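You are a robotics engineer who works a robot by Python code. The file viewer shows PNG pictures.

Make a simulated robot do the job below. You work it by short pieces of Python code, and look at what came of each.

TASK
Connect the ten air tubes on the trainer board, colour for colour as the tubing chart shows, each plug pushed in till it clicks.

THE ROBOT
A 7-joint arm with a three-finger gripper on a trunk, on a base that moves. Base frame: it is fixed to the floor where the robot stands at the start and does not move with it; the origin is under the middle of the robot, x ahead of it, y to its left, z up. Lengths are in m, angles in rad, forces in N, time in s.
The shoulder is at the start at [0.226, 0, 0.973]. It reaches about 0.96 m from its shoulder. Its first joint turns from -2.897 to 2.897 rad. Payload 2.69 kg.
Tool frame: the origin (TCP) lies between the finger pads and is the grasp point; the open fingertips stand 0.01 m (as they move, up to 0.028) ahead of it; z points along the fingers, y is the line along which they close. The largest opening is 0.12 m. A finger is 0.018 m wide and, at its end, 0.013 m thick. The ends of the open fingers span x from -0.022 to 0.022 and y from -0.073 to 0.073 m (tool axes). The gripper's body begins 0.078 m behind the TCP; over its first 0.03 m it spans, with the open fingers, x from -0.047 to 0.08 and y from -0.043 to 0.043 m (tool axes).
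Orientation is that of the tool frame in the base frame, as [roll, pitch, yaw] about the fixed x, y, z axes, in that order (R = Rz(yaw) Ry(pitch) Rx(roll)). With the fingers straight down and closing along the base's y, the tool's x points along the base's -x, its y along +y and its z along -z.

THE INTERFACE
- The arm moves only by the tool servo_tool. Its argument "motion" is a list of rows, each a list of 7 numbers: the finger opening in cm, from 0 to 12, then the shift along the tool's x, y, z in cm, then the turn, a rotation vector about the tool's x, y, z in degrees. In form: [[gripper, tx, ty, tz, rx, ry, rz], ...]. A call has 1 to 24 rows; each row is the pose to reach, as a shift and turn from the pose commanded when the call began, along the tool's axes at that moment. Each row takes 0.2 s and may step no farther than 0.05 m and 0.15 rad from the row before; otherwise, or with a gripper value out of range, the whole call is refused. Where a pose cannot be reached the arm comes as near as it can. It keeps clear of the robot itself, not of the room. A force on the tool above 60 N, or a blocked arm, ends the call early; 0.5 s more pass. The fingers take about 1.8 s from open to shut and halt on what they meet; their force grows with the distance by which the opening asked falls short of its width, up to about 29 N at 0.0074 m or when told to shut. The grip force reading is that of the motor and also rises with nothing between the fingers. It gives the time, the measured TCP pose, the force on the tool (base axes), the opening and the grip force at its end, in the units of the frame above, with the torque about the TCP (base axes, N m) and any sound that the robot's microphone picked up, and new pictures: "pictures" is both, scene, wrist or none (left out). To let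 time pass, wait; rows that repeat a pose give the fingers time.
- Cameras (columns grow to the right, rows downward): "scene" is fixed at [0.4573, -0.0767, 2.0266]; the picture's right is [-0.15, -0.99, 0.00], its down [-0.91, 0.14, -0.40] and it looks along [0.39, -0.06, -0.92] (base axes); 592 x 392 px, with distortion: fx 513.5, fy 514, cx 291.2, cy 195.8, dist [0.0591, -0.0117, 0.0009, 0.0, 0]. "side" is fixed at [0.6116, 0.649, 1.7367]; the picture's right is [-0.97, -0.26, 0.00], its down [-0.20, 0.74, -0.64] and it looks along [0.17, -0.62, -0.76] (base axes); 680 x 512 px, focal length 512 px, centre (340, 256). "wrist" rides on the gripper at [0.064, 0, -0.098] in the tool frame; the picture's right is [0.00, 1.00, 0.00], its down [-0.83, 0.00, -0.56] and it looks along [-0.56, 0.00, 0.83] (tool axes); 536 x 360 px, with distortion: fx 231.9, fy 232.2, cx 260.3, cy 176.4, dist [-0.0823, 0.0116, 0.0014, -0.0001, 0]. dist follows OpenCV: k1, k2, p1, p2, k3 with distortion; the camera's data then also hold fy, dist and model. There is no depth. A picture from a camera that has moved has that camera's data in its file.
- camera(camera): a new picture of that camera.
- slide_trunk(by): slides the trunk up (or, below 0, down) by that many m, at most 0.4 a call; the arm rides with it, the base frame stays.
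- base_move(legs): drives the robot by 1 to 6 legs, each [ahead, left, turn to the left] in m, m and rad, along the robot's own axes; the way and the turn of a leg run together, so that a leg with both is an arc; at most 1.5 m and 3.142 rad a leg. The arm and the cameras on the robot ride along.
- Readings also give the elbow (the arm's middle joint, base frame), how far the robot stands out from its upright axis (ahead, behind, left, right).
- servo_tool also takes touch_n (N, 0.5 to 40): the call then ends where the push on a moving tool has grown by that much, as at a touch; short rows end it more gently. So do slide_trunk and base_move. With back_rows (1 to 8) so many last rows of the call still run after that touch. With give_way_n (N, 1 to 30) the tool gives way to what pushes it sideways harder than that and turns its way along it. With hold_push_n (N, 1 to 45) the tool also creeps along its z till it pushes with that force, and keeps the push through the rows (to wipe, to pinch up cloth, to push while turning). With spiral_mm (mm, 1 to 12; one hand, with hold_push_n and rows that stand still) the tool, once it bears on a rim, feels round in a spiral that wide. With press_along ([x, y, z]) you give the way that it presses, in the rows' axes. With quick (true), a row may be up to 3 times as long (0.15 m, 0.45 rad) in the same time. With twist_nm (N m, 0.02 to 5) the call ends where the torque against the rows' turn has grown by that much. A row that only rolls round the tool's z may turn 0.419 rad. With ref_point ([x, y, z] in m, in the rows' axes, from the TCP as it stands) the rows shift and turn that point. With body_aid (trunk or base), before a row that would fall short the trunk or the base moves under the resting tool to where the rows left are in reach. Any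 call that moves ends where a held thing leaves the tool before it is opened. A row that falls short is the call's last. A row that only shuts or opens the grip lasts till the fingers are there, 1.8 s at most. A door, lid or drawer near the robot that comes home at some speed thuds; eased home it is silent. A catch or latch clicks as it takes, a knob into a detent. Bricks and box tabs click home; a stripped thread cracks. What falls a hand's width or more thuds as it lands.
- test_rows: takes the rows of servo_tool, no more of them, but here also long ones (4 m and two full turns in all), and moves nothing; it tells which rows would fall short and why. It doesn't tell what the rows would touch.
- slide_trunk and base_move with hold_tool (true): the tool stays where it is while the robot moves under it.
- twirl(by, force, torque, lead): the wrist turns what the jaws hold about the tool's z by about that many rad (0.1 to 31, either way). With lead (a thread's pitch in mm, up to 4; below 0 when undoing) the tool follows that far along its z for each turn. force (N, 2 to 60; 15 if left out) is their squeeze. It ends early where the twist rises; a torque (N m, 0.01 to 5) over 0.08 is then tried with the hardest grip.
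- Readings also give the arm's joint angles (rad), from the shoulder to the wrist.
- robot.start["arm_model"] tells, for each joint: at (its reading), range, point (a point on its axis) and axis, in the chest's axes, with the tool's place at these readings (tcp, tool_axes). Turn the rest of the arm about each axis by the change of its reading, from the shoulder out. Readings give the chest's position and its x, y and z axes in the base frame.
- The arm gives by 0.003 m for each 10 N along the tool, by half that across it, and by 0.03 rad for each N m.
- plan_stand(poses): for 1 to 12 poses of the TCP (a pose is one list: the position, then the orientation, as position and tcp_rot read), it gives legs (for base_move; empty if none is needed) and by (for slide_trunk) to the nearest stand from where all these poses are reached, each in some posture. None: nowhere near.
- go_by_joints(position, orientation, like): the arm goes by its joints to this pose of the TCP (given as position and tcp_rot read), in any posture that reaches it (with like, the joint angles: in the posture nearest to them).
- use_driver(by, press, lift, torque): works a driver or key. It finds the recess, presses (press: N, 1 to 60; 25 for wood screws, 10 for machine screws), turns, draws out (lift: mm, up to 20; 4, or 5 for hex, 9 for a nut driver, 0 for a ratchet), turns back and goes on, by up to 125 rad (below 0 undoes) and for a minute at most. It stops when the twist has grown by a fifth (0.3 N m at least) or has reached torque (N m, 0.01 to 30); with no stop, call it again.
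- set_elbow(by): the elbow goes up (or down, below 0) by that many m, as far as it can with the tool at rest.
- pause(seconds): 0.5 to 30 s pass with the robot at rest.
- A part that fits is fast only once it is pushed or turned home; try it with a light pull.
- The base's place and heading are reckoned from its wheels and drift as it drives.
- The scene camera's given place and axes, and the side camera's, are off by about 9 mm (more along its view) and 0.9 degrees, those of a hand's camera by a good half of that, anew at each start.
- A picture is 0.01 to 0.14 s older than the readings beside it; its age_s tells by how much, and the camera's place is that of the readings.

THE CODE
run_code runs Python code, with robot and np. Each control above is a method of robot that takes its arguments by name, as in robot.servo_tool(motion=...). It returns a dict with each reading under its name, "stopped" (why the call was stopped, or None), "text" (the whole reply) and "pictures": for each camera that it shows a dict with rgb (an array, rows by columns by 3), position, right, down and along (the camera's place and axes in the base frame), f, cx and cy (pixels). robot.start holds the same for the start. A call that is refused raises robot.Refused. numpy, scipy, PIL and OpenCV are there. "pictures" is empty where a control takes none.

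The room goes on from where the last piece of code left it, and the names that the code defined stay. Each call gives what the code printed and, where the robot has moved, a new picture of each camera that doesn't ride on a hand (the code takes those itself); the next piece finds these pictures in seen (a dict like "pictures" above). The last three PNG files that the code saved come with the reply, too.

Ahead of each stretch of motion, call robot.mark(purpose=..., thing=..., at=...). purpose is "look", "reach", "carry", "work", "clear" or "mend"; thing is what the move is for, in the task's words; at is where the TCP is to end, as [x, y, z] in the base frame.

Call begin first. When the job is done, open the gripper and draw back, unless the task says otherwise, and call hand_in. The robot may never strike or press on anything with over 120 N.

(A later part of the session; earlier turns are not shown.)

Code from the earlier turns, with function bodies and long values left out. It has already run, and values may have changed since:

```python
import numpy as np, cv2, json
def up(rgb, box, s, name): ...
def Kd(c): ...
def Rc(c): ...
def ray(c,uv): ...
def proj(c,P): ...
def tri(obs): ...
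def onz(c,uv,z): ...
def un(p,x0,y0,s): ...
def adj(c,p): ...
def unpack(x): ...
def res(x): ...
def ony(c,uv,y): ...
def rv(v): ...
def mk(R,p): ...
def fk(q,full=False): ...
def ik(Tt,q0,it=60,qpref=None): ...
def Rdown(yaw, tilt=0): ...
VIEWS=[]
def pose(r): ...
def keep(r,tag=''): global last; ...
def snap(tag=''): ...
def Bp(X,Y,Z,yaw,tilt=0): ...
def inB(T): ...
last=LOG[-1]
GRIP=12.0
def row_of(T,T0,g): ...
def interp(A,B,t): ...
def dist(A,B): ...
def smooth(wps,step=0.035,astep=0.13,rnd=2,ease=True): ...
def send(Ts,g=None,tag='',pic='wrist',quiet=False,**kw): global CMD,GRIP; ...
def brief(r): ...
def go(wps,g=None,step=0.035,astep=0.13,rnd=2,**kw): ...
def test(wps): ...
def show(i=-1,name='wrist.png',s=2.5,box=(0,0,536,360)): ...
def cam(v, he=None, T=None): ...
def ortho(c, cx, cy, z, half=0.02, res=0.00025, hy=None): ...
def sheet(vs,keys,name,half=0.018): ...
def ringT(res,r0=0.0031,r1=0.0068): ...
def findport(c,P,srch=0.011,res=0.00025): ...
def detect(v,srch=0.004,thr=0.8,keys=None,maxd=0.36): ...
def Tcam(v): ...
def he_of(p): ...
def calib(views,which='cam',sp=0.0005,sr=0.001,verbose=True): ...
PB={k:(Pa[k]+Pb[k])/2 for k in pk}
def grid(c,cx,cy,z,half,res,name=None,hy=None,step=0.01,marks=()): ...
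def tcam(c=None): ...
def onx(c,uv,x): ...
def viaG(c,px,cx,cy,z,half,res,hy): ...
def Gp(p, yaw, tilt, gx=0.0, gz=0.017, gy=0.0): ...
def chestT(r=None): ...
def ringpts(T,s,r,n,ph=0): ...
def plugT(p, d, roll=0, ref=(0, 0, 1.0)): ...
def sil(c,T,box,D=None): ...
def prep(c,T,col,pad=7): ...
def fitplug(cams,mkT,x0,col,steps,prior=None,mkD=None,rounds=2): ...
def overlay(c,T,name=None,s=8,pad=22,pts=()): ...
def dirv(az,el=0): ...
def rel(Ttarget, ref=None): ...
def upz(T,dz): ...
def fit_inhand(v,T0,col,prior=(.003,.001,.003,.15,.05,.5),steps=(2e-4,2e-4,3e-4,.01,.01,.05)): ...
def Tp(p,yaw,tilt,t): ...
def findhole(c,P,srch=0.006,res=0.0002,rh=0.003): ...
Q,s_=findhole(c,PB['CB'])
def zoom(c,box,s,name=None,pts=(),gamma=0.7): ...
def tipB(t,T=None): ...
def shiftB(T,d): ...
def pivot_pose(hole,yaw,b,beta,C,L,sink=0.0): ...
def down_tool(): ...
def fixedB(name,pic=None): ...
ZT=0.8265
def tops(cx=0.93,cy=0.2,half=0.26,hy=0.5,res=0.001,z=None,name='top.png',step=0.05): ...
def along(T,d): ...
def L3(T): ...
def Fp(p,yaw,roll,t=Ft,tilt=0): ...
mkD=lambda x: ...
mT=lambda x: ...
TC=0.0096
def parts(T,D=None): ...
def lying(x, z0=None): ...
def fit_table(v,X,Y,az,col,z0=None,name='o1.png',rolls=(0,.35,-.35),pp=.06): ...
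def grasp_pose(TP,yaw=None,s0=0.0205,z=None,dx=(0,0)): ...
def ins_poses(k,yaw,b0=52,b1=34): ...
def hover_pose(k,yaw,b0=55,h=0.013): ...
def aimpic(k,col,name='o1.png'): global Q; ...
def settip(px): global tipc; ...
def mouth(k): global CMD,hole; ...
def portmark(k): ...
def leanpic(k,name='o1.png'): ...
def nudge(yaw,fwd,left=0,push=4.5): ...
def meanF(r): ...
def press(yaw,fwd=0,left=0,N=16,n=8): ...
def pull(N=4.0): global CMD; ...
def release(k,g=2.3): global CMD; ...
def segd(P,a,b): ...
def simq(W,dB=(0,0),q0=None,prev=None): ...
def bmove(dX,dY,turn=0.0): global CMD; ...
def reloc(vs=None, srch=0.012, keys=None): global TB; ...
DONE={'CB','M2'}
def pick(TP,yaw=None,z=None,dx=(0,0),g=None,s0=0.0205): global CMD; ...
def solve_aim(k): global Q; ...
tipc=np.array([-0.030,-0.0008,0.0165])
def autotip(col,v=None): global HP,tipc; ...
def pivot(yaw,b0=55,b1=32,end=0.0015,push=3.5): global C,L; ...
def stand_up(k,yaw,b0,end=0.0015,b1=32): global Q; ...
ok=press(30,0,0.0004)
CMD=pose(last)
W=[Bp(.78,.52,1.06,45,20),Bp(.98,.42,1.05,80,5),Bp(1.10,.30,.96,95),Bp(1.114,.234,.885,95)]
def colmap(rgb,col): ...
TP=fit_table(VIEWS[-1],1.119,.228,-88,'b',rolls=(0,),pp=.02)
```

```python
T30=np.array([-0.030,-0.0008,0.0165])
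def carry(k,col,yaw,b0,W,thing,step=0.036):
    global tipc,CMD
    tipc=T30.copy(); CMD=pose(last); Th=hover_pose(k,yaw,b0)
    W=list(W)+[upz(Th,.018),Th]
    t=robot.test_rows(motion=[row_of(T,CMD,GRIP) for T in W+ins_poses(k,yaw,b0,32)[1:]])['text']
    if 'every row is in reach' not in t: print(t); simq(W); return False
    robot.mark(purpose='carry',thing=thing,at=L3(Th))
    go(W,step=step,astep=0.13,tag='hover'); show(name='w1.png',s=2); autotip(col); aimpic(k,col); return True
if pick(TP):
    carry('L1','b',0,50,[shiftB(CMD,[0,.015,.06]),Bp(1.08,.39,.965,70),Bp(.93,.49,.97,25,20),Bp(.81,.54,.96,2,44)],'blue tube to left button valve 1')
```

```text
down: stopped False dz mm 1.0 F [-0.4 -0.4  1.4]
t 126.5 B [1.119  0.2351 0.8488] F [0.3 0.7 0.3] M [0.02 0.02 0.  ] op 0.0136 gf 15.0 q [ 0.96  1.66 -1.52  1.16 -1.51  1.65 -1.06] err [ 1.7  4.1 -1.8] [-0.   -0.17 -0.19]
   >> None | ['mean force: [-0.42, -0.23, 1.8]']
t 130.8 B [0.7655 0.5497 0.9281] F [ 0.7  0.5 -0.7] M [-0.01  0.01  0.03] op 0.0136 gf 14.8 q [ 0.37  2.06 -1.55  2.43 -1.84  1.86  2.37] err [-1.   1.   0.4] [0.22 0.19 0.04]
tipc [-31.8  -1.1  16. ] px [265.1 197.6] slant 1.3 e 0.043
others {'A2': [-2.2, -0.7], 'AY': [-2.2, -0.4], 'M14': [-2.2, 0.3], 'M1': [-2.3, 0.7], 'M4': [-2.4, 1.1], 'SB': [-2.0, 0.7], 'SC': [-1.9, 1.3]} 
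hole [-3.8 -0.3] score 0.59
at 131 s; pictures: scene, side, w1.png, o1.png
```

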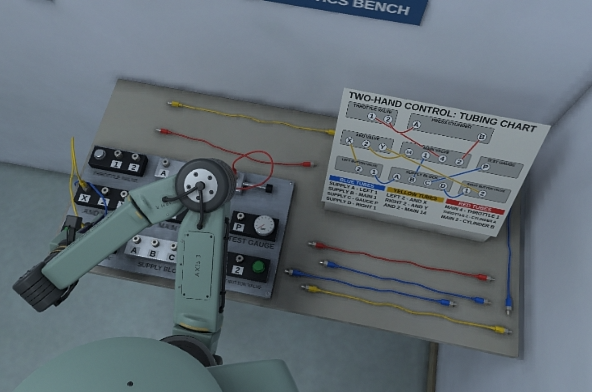

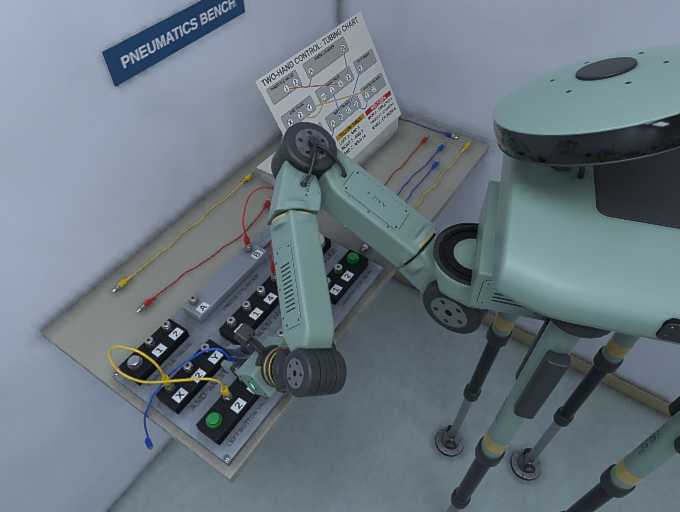

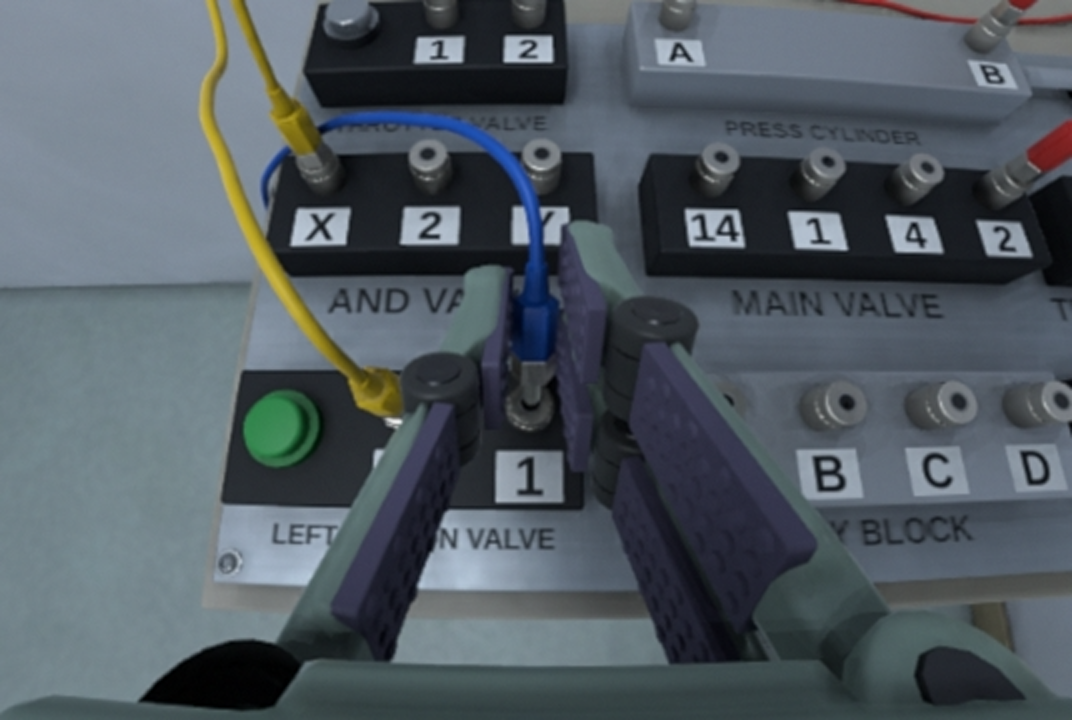

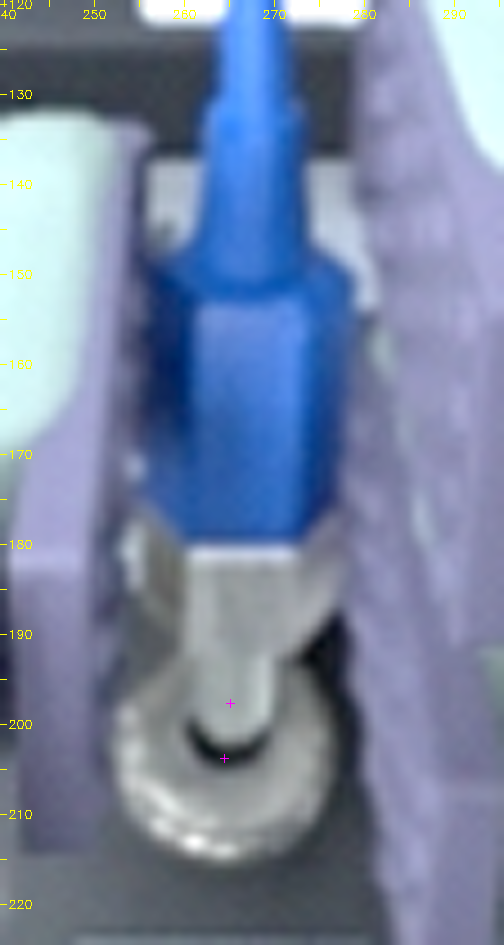

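```python
def sethole(k,px):
    global Q
    Q=onz(cam(VIEWS[-1]),px,PB[k][2]); print('hole',np.round((Q-PB[k])*1000,1))
def hover_pose(k,yaw,b0=55,h=0.013):
    a=np.radians(yaw); return Tp(PB[k]+[0.002*np.cos(a),0.002*np.sin(a),h],yaw,b0,tipc)
sethole('L1',(264.6,199.9)); settip((265.0,197.7))
stand_up('L1',0,50)
```

```text
hole [-1.1 -0.4  0. ]
tipc [-32.2  -1.2  16.5]
cam shift [0.9 0.4 1.4] to go [  0.8   0.1 -11.7]
mouth: stopped True tip over port top mm -1.1 F [0.1 1.1 0.5] []
pivot: F fwd,left,up [ 3.4 -0.6  2.4] op 0.0119 gf 11.6 None []
ports ['A2', 'AY', 'M14', 'M1', 'M4', 'SA', 'SB', 'SC'] cam shift [ 1.2 -0.9  2.5]
port px, upright top px [[265.5, 167.7], [266.7, 166.6]]
at 137 s; pictures: scene, side, o1.png
```

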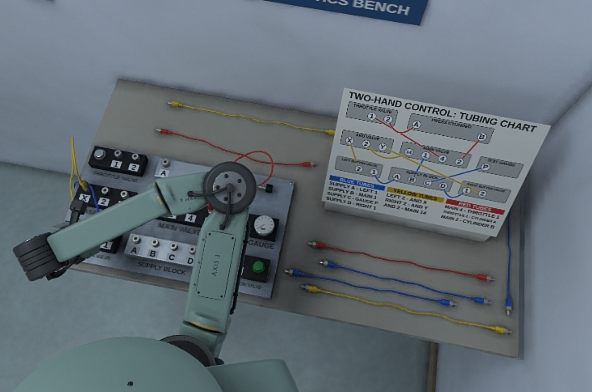

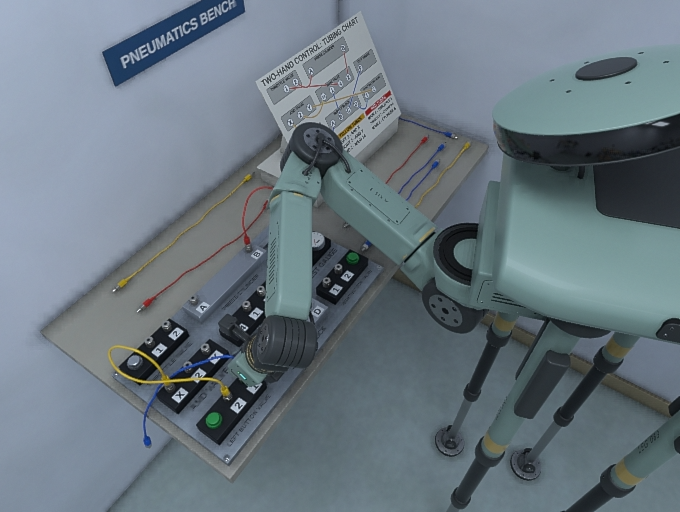

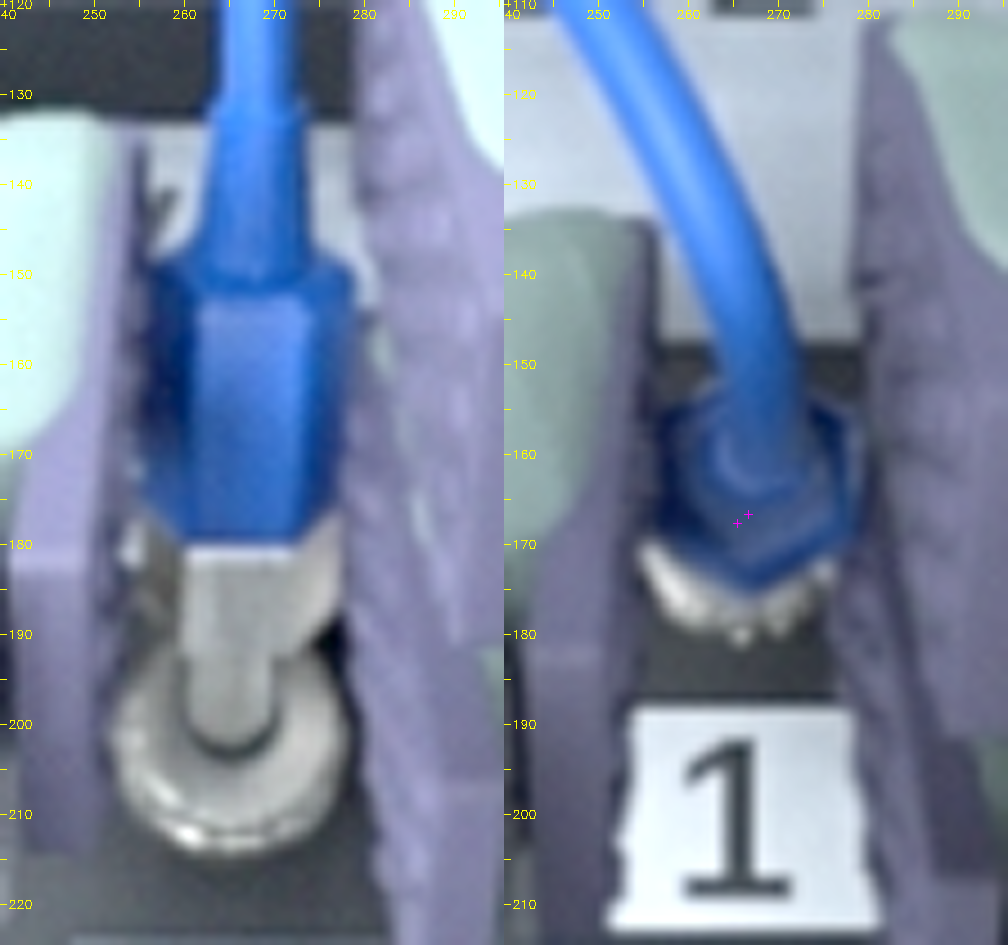

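```python
ok=press(0,0.0,0.0)
if ok: ok=pull()
sdc=fixedB('side'); scc=fixedB('scene')
zoom(sdc,(110,340,210,470),8,'o1.png'); zoom(scc,(40,150,130,240),9,'o2.png')
for z in (0.80,0.77,0.74,0.71): print(onz(sdc,(147,440),z))
```

```text
t 139.6 B [0.7565 0.5511 0.9139] F [ 4.2 -1.8 16.1] M [-0.1  -0.26  0.03] op 0.0119 gf 28.3 q [ 0.47  1.95 -1.43  2.35 -1.66  1.75  2.22] err [0. 0. 0.] [-0. -0. -0.]
   >> None | ['mean force: [2.9, -3.52, 12.49]', 'heard: snap']
sank mm 6.8 C over port 14.8
pull F [ 2.7 -0.8 -7.6] rise mm 0.2 []
[0.8609 0.7245 0.8   ]
[0.8768 0.7216 0.77  ]
[0.8927 0.7187 0.74  ]
[0.9085 0.7158 0.71  ]
at 141 s; pictures: scene, side, o1.png, o2.png
```

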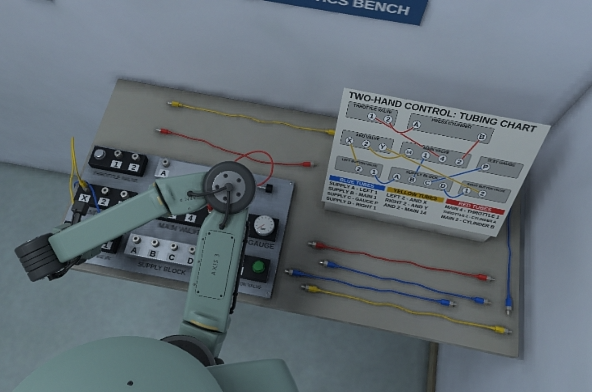

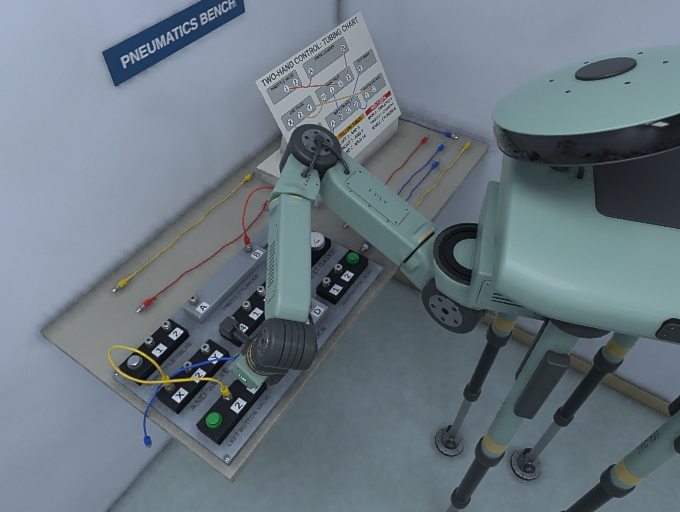

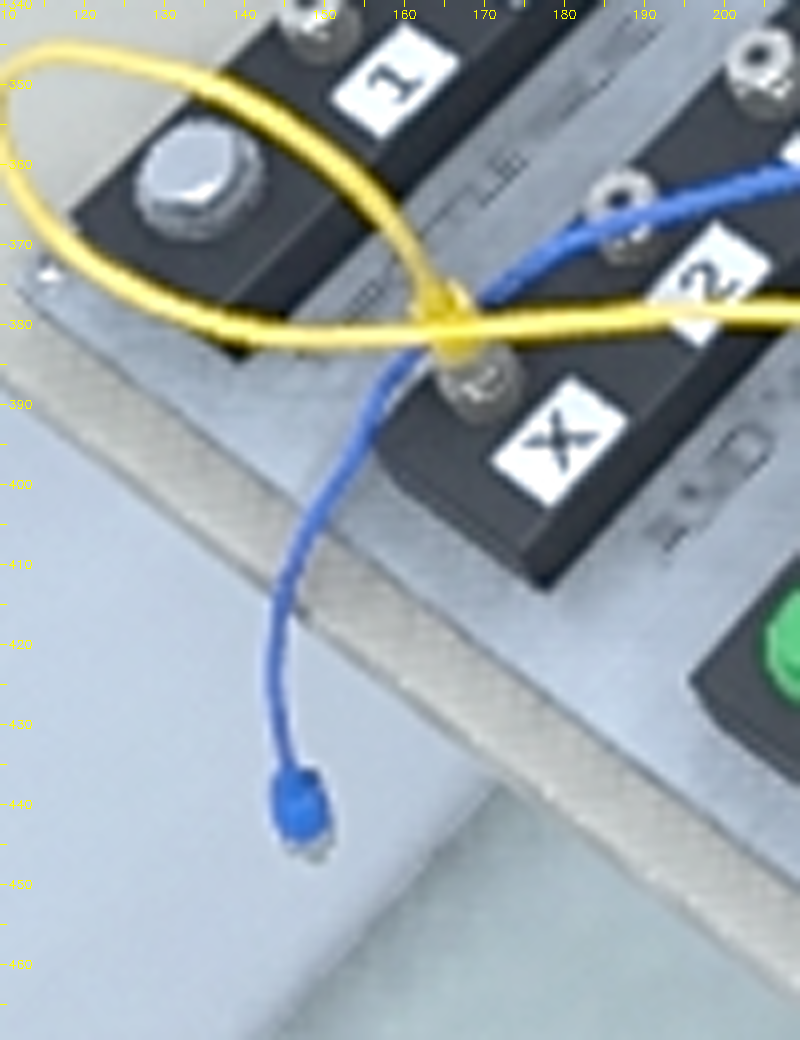

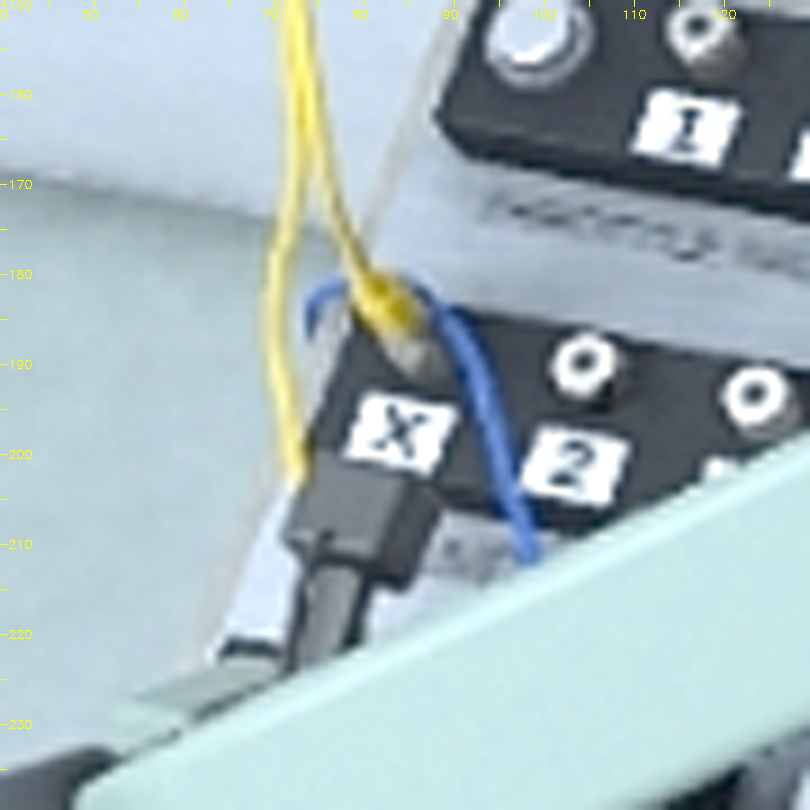

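```python
DONE.add('L1')
def curve3(pa,ca,pb,cb,n=6):
    # points along polyline pa (camera ca), matched to polyline pb (camera cb) by ray distance
    pb=np.array(pb,float); t=np.linspace(0,len(pb)-1,200); B=np.c_[np.interp(t,range(len(pb)),pb[:,0]),np.interp(t,range(len(pb)),pb[:,1])]
    for p in pa:
        R=[tri([(ca,p),(cb,b)]) for b in B]; e=np.array([r[1][0] for r in R])
        idx=[i for i in range(len(e)) if e[i]<0.002 and (i==0 or e[i]<=e[i-1]) and (i==len(e)-1 or e[i]<=e[i+1])]
        print(p,[np.round(R[i][0],3).tolist() for i in idx])
ys=[(165,377),(155,362),(135,350),(118,346),(110,354),(118,372),(140,381),(170,380),(205,379),(220,384)]
curve3([(80,180),(74,165),(73,150),(73,137),(71,170),(70,185),(72,202)],scc,ys,sdc)
curve3([(74,185),(76,182),(90,184),(95,197),(99,210)],scc,[(146,436),(143,420),(150,402),(160,385),(180,369),(210,360),(232,357)],sdc)
print('table edge',onz(sdc,(149,415),ZT),onz(sdc,(200,454),ZT))
for yw,tl in [(-25,50),(-35,45),(-20,60)]:
    print(yw,tl); W=[Bp(.69,.60,1.0,-10,35),Bp(.72,.78,.93,yw,tl),Gp([.875,.72,.78],yw,tl)]; simq(W); test(W)
```

```text
(80, 180) [[0.861, 0.639, 0.92], [0.867, 0.646, 0.905]]
(74, 165) [[0.876, 0.641, 0.966], [0.899, 0.67, 0.911]]
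(73, 150) [[0.906, 0.649, 0.981], [0.931, 0.681, 0.922]]
(73, 137) [[0.946, 0.671, 0.959]]
(71, 170) [[0.862, 0.641, 0.97], [0.88, 0.666, 0.922]]
(70, 185) [[0.837, 0.646, 0.939]]
(72, 202) [[0.795, 0.622, 0.949]]
(74, 185) [[0.887, 0.707, 0.804], [0.841, 0.64, 0.934]]
(76, 182) [[0.886, 0.69, 0.833], [0.858, 0.651, 0.909]]
(90, 184) [[0.922, 0.701, 0.739], [0.867, 0.628, 0.889]]
(95, 197) [[0.826, 0.59, 0.922]]
(99, 210) [[0.793, 0.565, 0.935]]
table edge [0.8797 0.6924 0.8265] [0.7494 0.6917 0.8265]
-25 50
[ 0.18  2.12 -1.35  2.12 -1.38  1.93  2.43] 0.0 elbow [0.78 0.34 1.22] wrist [0.56 0.62 1.19] chart gap 0.254
[-0.52  2.04 -2.05  1.33 -1.55  1.94  2.4 ] 0.0 elbow [0.67 0.52 1.17] wrist [0.56 0.86 1.08] chart gap 0.376
[-0.24  1.79 -2.06  1.41 -1.88  1.77  2.38] 0.0 elbow [0.76 0.47 1.08] wrist [0.7  0.8  0.94] chart gap 0.398
every row is in reach
-35 45
[ 0.18  2.12 -1.35  2.12 -1.38  1.93  2.43] 0.0 elbow [0.78 0.34 1.22] wrist [0.56 0.62 1.19] chart gap 0.254
[-0.55  2.03 -2.08  1.2  -1.42  1.96  2.47] 0.0 elbow [0.67 0.53 1.16] wrist [0.58 0.88 1.1 ] chart gap 0.377
[-0.27  1.78 -2.05  1.27 -1.74  1.78  2.41] 0.0 elbow [0.76 0.48 1.08] wrist [0.73 0.82 0.96] chart gap 0.408
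every row is in reach
-20 60
[ 0.18  2.12 -1.35  2.12 -1.38  1.93  2.43] 0.0 elbow [0.78 0.34 1.22] wrist [0.56 0.62 1.19] chart gap 0.254
[-0.58  2.04 -2.13  1.39 -1.65  1.98  2.39] 0.0 elbow [0.66 0.53 1.17] wrist [0.53 0.85 1.05] chart gap 0.381
[-0.29  1.78 -2.14  1.46 -2.    1.82  2.41] 0.0 elbow [0.75 0.49 1.08] wrist [0.67 0.79 0.91] chart gap 0.412
every row is in reach
at 141 s; pictures: scene, side
```

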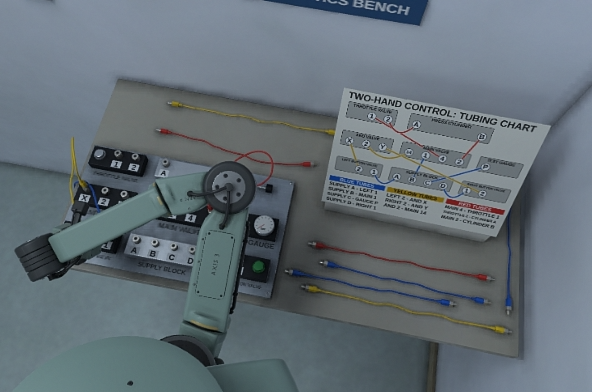

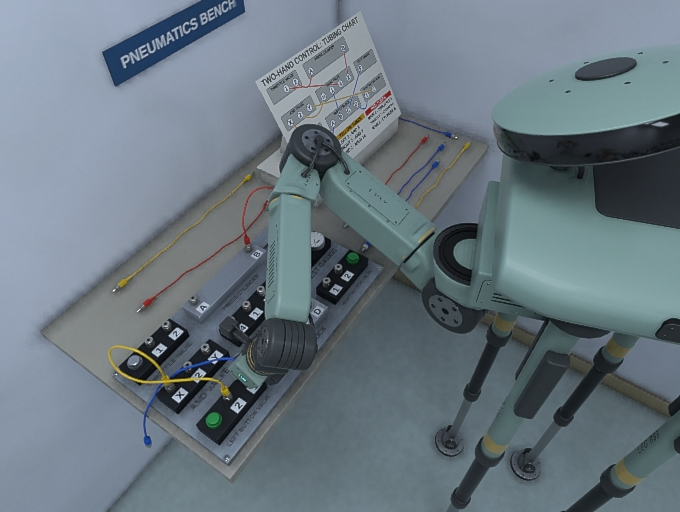

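```python
release('L1')
r=go([along(CMD,[-0.008,0,-.05]),shiftB(along(CMD,[-0.008,0,-.08]),[-.02,0,.025])],tag='clear')
robot.mark(purpose='mend',thing='hanging end of the blue tube',at=L3(Gp([.89,.719,.745],-33,48)))
bmove(0.0,0.16); reloc()
Tpre=along(Gp([.89,.719,.745],-33,48),[0,0,-.07])
W=[Bp(.73,.78,.93,-25,42),Tpre]; simq(W+[Gp([.89,.719,.745],-33,48)]); test(W+[Gp([.89,.719,.745],-33,48)])
show(name='w1.png',s=2)
```

```text
t 143.0 B [0.6868 0.5506 1.0012] F [-0.1  0.6  0.5] M [-0.01 -0.01  0.  ] op 0.0234 gf 0.1 q [ 0.4   2.08 -1.18  2.31 -1.36  1.87  2.28] err [0.2 0.3 0. ] [0.07 0.   0.  ]
t 144.9 B [0.688  0.7113 1.0005] F [0.2 1.2 0.8] M [0.01 0.03 0.02] op 0.0234 gf 0.2 q [ 0.4   2.08 -1.18  2.31 -1.36  1.87  2.28] err [ 0.  0. -0.] [0. 0. 0.]
[0.3618, 0.2344, 0.004] shoulder [0.4798 0.4131 1.0196]
reloc n 1 shift mm [-2.2  2.3] yaw deg 0.0 scale 0.0 rms 0.0
[ 0.01  2.09 -1.69  1.97 -1.47  1.92  2.63] 0.0 elbow [0.77 0.55 1.2 ] wrist [0.59 0.85 1.1 ] chart gap 0.41
[ 0.03  1.91 -2.01  1.85 -1.74  1.82  2.66] 0.0 elbow [0.8  0.55 1.12] wrist [0.69 0.85 0.96] chart gap 0.456
[ 0.13  1.8  -2.04  1.84 -1.9   1.78  2.61] 0.0 elbow [0.82 0.52 1.09] wrist [0.73 0.82 0.91] chart gap 0.411
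every row is in reach
at 145 s; pictures: scene, side, w1.png
```

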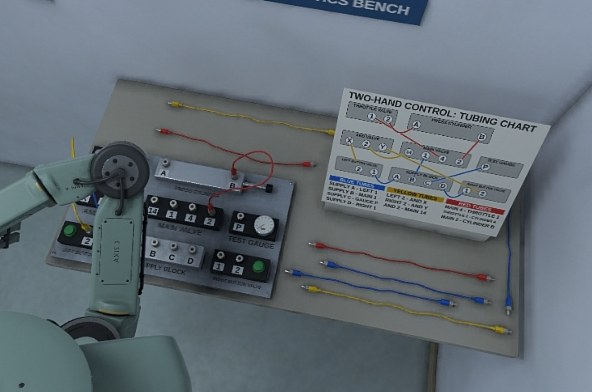

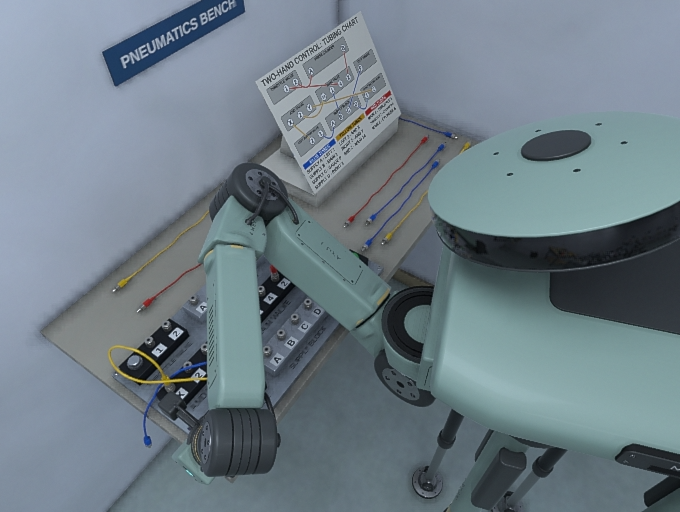

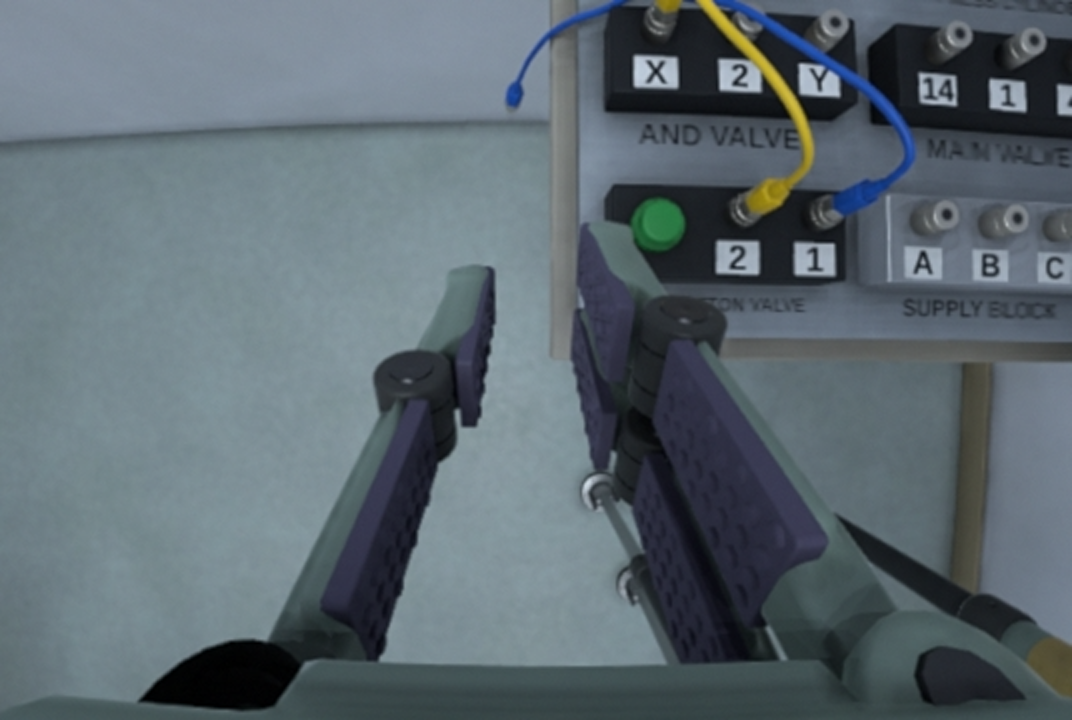

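```python
vA=VIEWS[-1]
Pest,e=tri([(cam(vA),un((514,95),0,0,2)),(sdc,(147,440))]); print(Pest,e)
r=go(W,g=2.6,tag='pre'); show(name='w1.png',s=2); vB=VIEWS[-1]
uv=proj(cam(vB),[Pest])[0]; print(uv)
zoom(vB['c'],(int(uv[0])-35,int(uv[1])-45,int(uv[0])+35,int(uv[1])+35),10,'o1.png')
zoom(vA['c'],(240,15,285,65),16,'o2.png');
```

```text
[0.886  0.7198 0.7507] [np.float64(0.0008651179033500097), np.float64(0.0008651179033500678)]
t 147.3 B [0.8323 0.7543 0.8051] F [-0.2 -0.9  0.5] M [ 0.01  0.   -0.01] op 0.026 gf 0.0 q [ 0.03  1.91 -2.    1.87 -1.74  1.82  2.67] err [-0.6  1.9 -3.5] [ 0.09 -0.39 -0.11]
[265.4552 109.6879]
at 147 s; pictures: scene, side, w1.png, o1.png, o2.png
```

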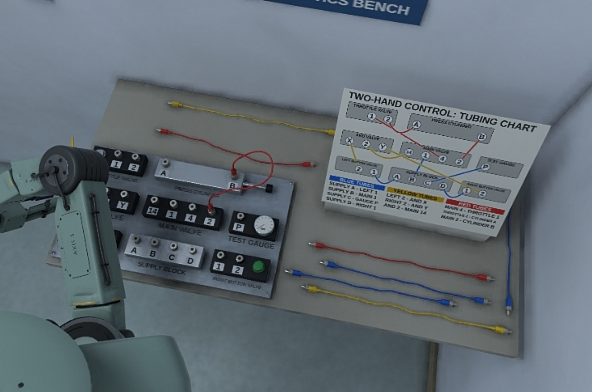

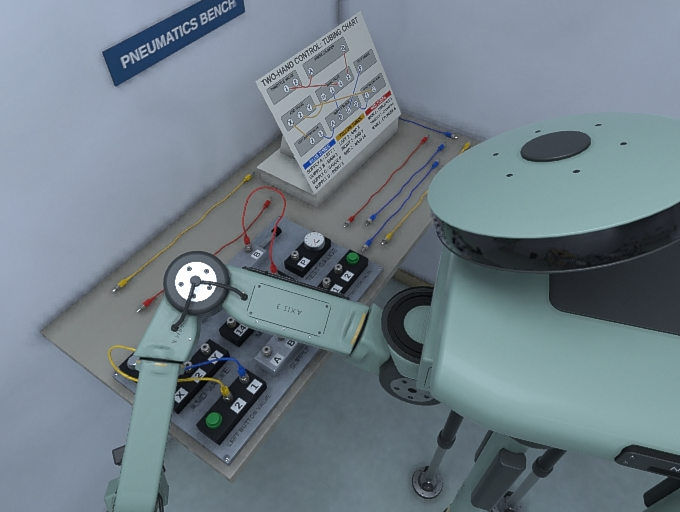

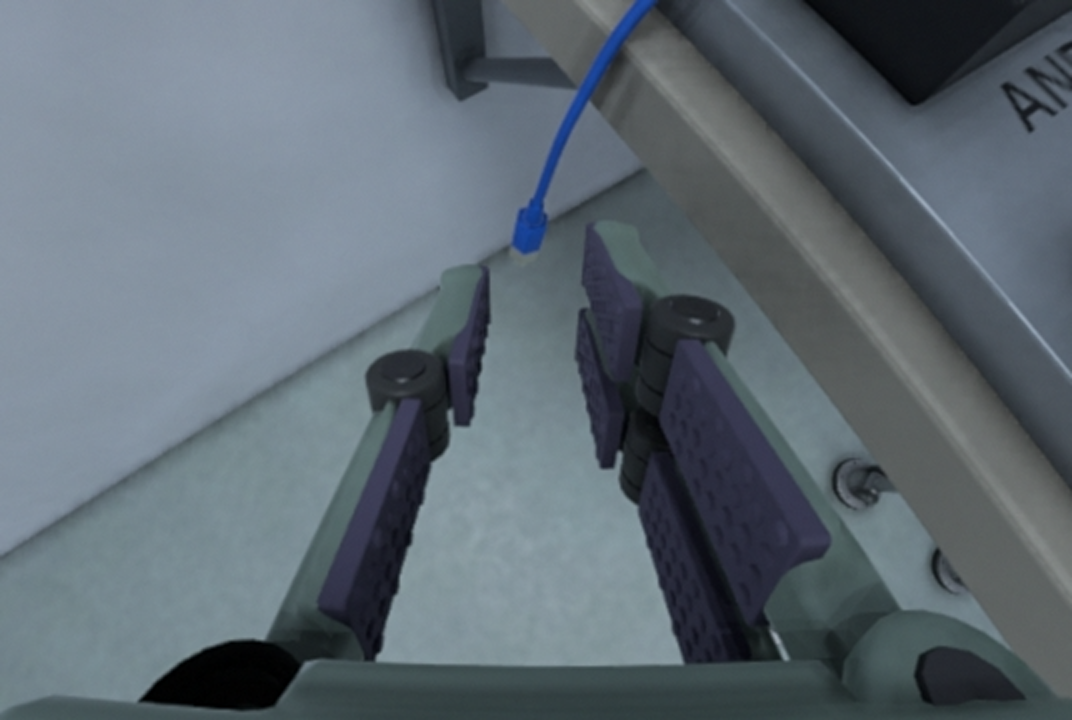

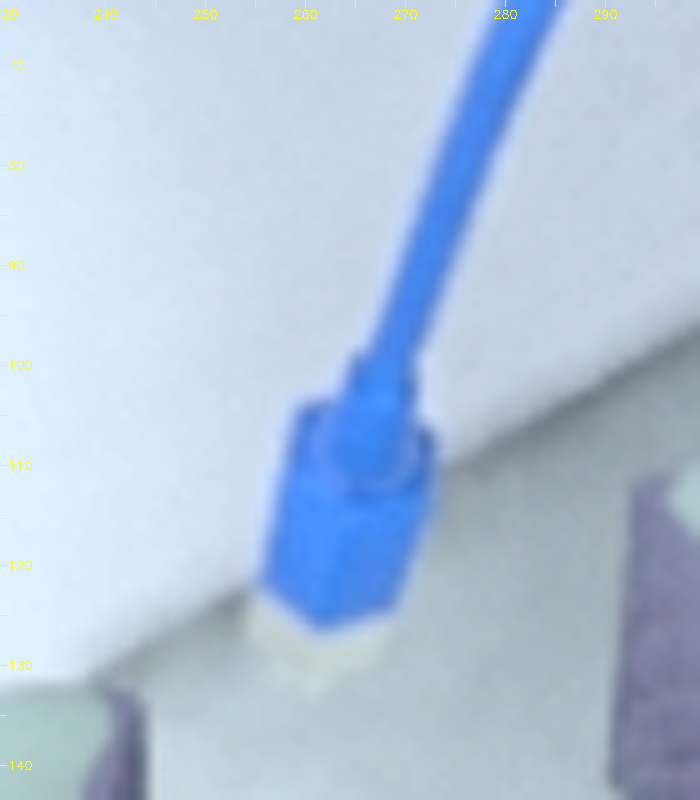

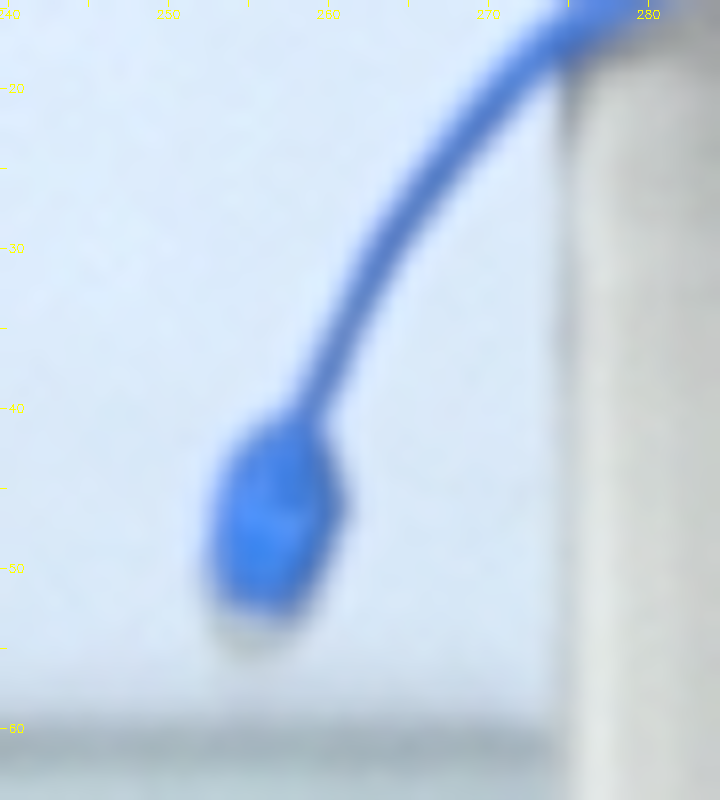

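```python
def free3(x):
    d=np.array([x[3],x[4],-1.]); d/=np.linalg.norm(d); return plugT(np.array(x[:3])+0.016*d,d,x[5],ref=(1.,0,0))
def fit3(cams,P,col,d0=(0,0),rolls=(0,.35,.7),prior=(.02,.02,.02,1,1,2)):
    x,e=min([fitplug(cams,free3,[*P,*d0,r0],col,[3e-4,3e-4,4e-4,.02,.02,.06],prior=prior) for r0 in rolls],key=lambda b:b[1])
    print('body',x[:3],'dir',free3(x)[:3,2],'roll',round(np.degrees(x[5]),1),'e',round(e,3)); return free3(x),x
P3,e=tri([(cam(vA),(256.3,47.3)),(cam(vB),(264.3,114)),(sdc,(147.2,440.5))]); print(P3,np.round(e,4))
TP,x=fit3([cam(vB)],P3,'b',(-.15,.15),prior=(.01,.01,.003,1,1,2)); overlay(cam(vB),TP,'o1.png')
TP2,x2=fit3([cam(vB),cam(vA)],P3,'b',(-.15,.15)); overlay(cam(vA),TP2,'o2.png',s=10,pad=12); overlay(sdc,TP2,'o3.png',s=10,pad=12);
```

```text
[0.887  0.7205 0.7461] [0.0004 0.0016 0.0013]
body [0.884  0.7224 0.7484] dir [-0.0072  0.2    -0.9798] roll 1.1 e 0.009
body [0.8851 0.7215 0.7462] dir [-0.0465  0.2356 -0.9707] roll -0.5 e 0.031
at 147 s; pictures: o1.png, o2.png, o3.png
```

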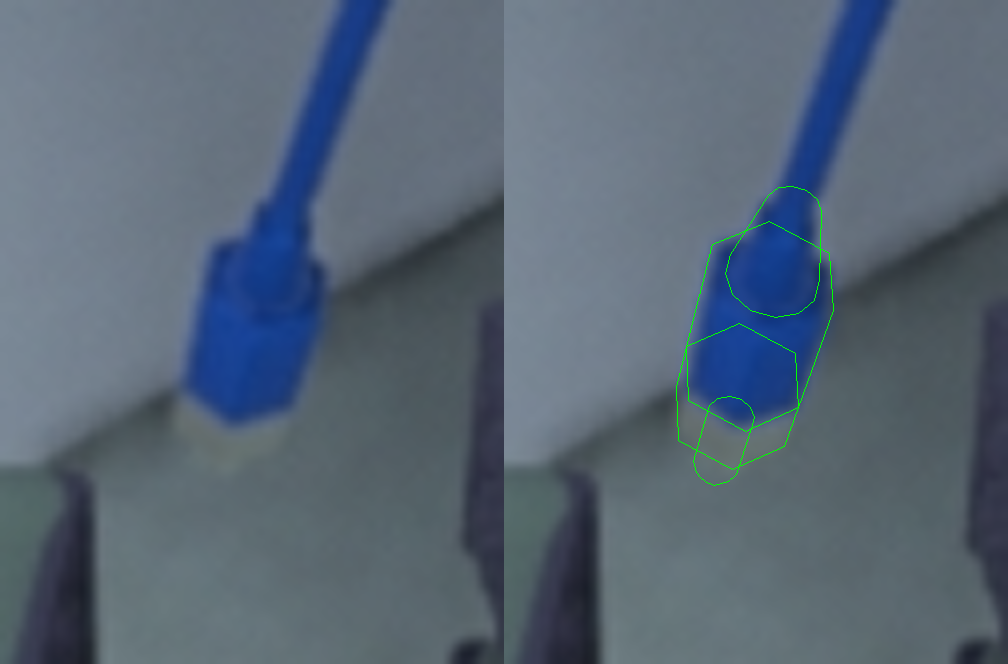

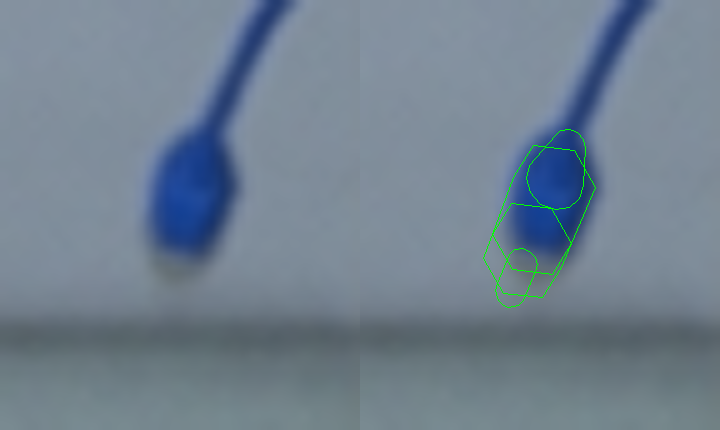

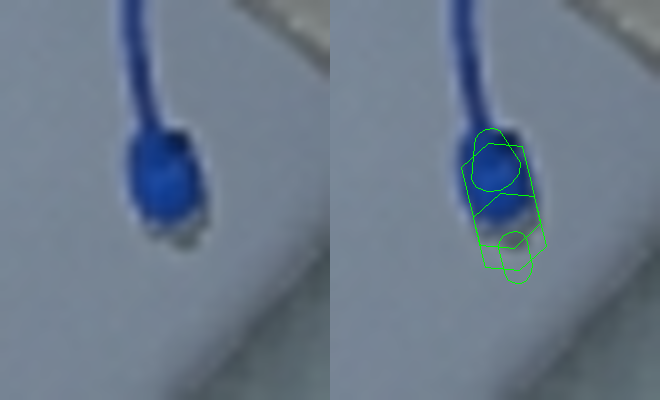

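```python
Pb=np.array([0.8848,0.7219,0.7472]); dp=np.array([0,0.19,-0.98]); Cg=np.array([-0.004,0,0.016])
Tg=rel(Tp(Pb-0.0015*dp,-42,44,Cg))
W=[along(Tg,[0,0,-.03]),Tg]; test(W)
r=go(W,step=0.018,tag='around'); show(name='w1.png',s=2)
TP,x=fit3([cam(VIEWS[-1])],Pb,'b',(0,.19),rolls=(0,),prior=(.01,.01,.004,.3,.3,1)); overlay(cam(VIEWS[-1]),TP,'o1.png')
Hh=np.linalg.inv(inB(pose(last)))@TP; print('body in tool',(Hh[:3,3]-.016*Hh[:3,2])*1000,'dir',Hh[:3,2])
```

```text
every row is in reach
t 148.6 B [0.8819 0.7267 0.7617] F [-0.6 -0.2  0.1] M [-0.    0.03 -0.01] op 0.026 gf 0.0 q [ 0.11  1.83 -2.05  1.76 -1.75  1.75  2.67] err [-0.   0.4 -0.4] [ 0.17 -0.09 -0.2 ]
body [0.8885 0.721  0.7409] dir [ 0.013   0.1785 -0.9839] roll 10.7 e 0.007
body in tool [-8.3017 -0.1431 20.9766] dir [-0.7655 -0.1404  0.628 ]
at 149 s; pictures: scene, side, w1.png, o1.png
```

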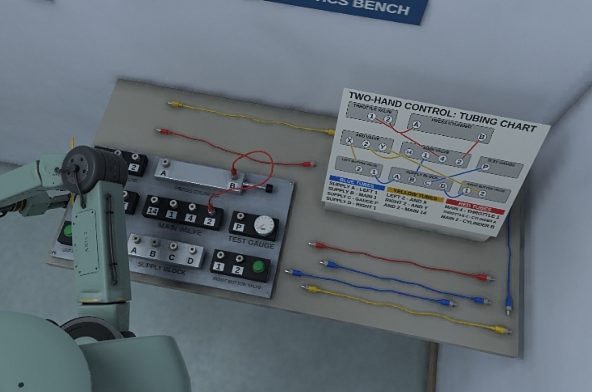

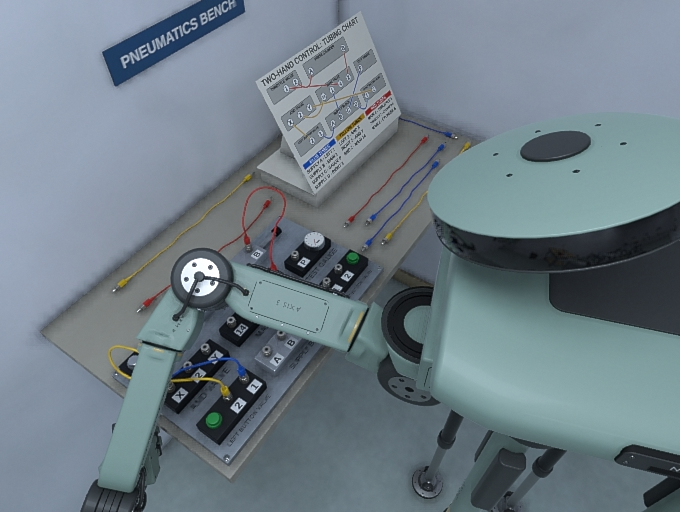

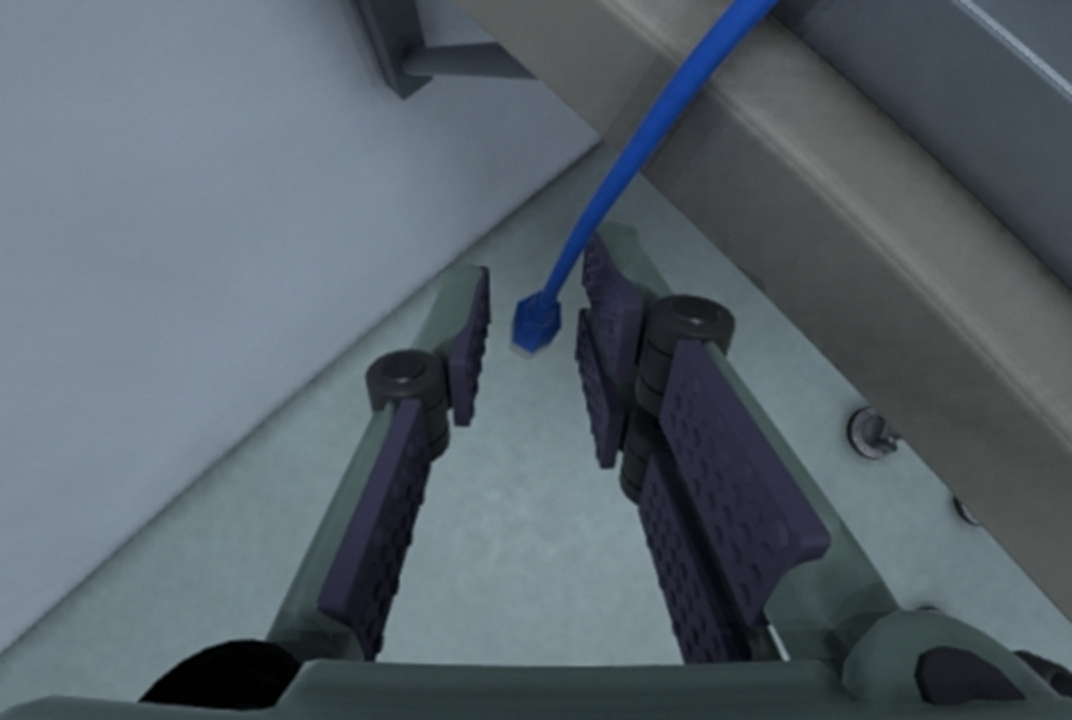

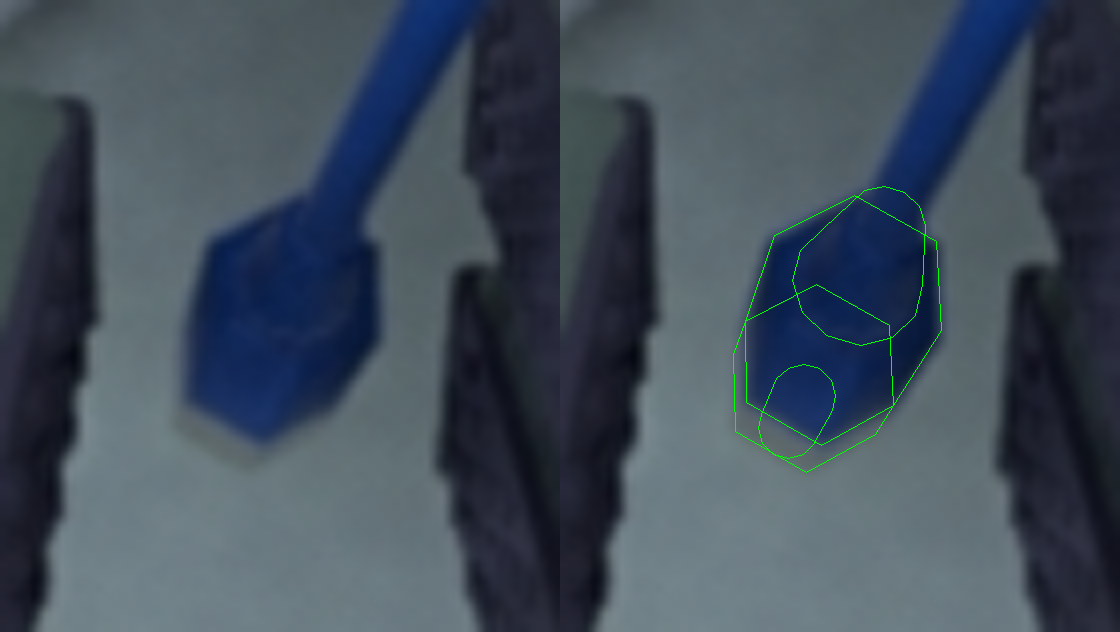

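```python
print(tri([(cam(vB),proj(cam(vB),[[0.884,0.7224,0.7484]])[0]),(cam(VIEWS[-1]),proj(cam(VIEWS[-1]),[x[:3]])[0])]))
T1=along(CMD,[-0.0018,0,0.0027])
r=send([T1,T1],g=[2.6,0.75],tag='grip')
Hh2=Hh.copy(); Hh2[:3,3]-=[-0.0018,0,0.0027]
def fit_hand(col,H0,prior=(.003,.001,.003,.2,.06,.6),name='o1.png',rolls=(0,)):
    c=tcam(VIEWS[-1]['c']); b=H0[:3,3]-0.016*H0[:3,2]; p0=np.arctan2(H0[2,2],-H0[0,2])
    def mT(x):
        d=dirv(np.pi+x[4],x[3]); return plugT(x[:3]+0.016*d,d,x[5],ref=(0,1.,0))
    x,e=min([fitplug([c],mT,[b[0],0,b[2],p0,0,r0],col,[2e-4,2e-4,3e-4,.015,.01,.06],prior=prior) for r0 in rolls],key=lambda b:b[1]); T=mT(x)
    print('body',np.round(x[:3]*1000,1),'pitch,slant,roll',np.round(np.degrees(x[3:]),1),'tip',np.round((T[:3,3]+TC*T[:3,2])*1000,1),'e',round(e,3)); overlay(c,T,name); return T
HP=fit_hand('b',Hh2)
```

```text
(array([0.8886, 0.72  , 0.7389]), [np.float64(0.0006676928030762552), np.float64(0.0006676928030763733)])
t 149.4 B [0.8808 0.7252 0.7585] F [2.1 0.  0.1] M [-0.01 -0.    0.02] op 0.0125 gf 16.3 q [ 0.11  1.83 -2.05  1.76 -1.75  1.74  2.67] err [-0.3  2.2 -0.6] [ 0.28 -0.09 -0.2 ]
body [ 0.8 -0.4  3.9] pitch,slant,roll [47.   4.5  2. ] tip [-16.6  -1.8  22.7] e 0.058
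at 149 s; pictures: scene, side, o1.png
```

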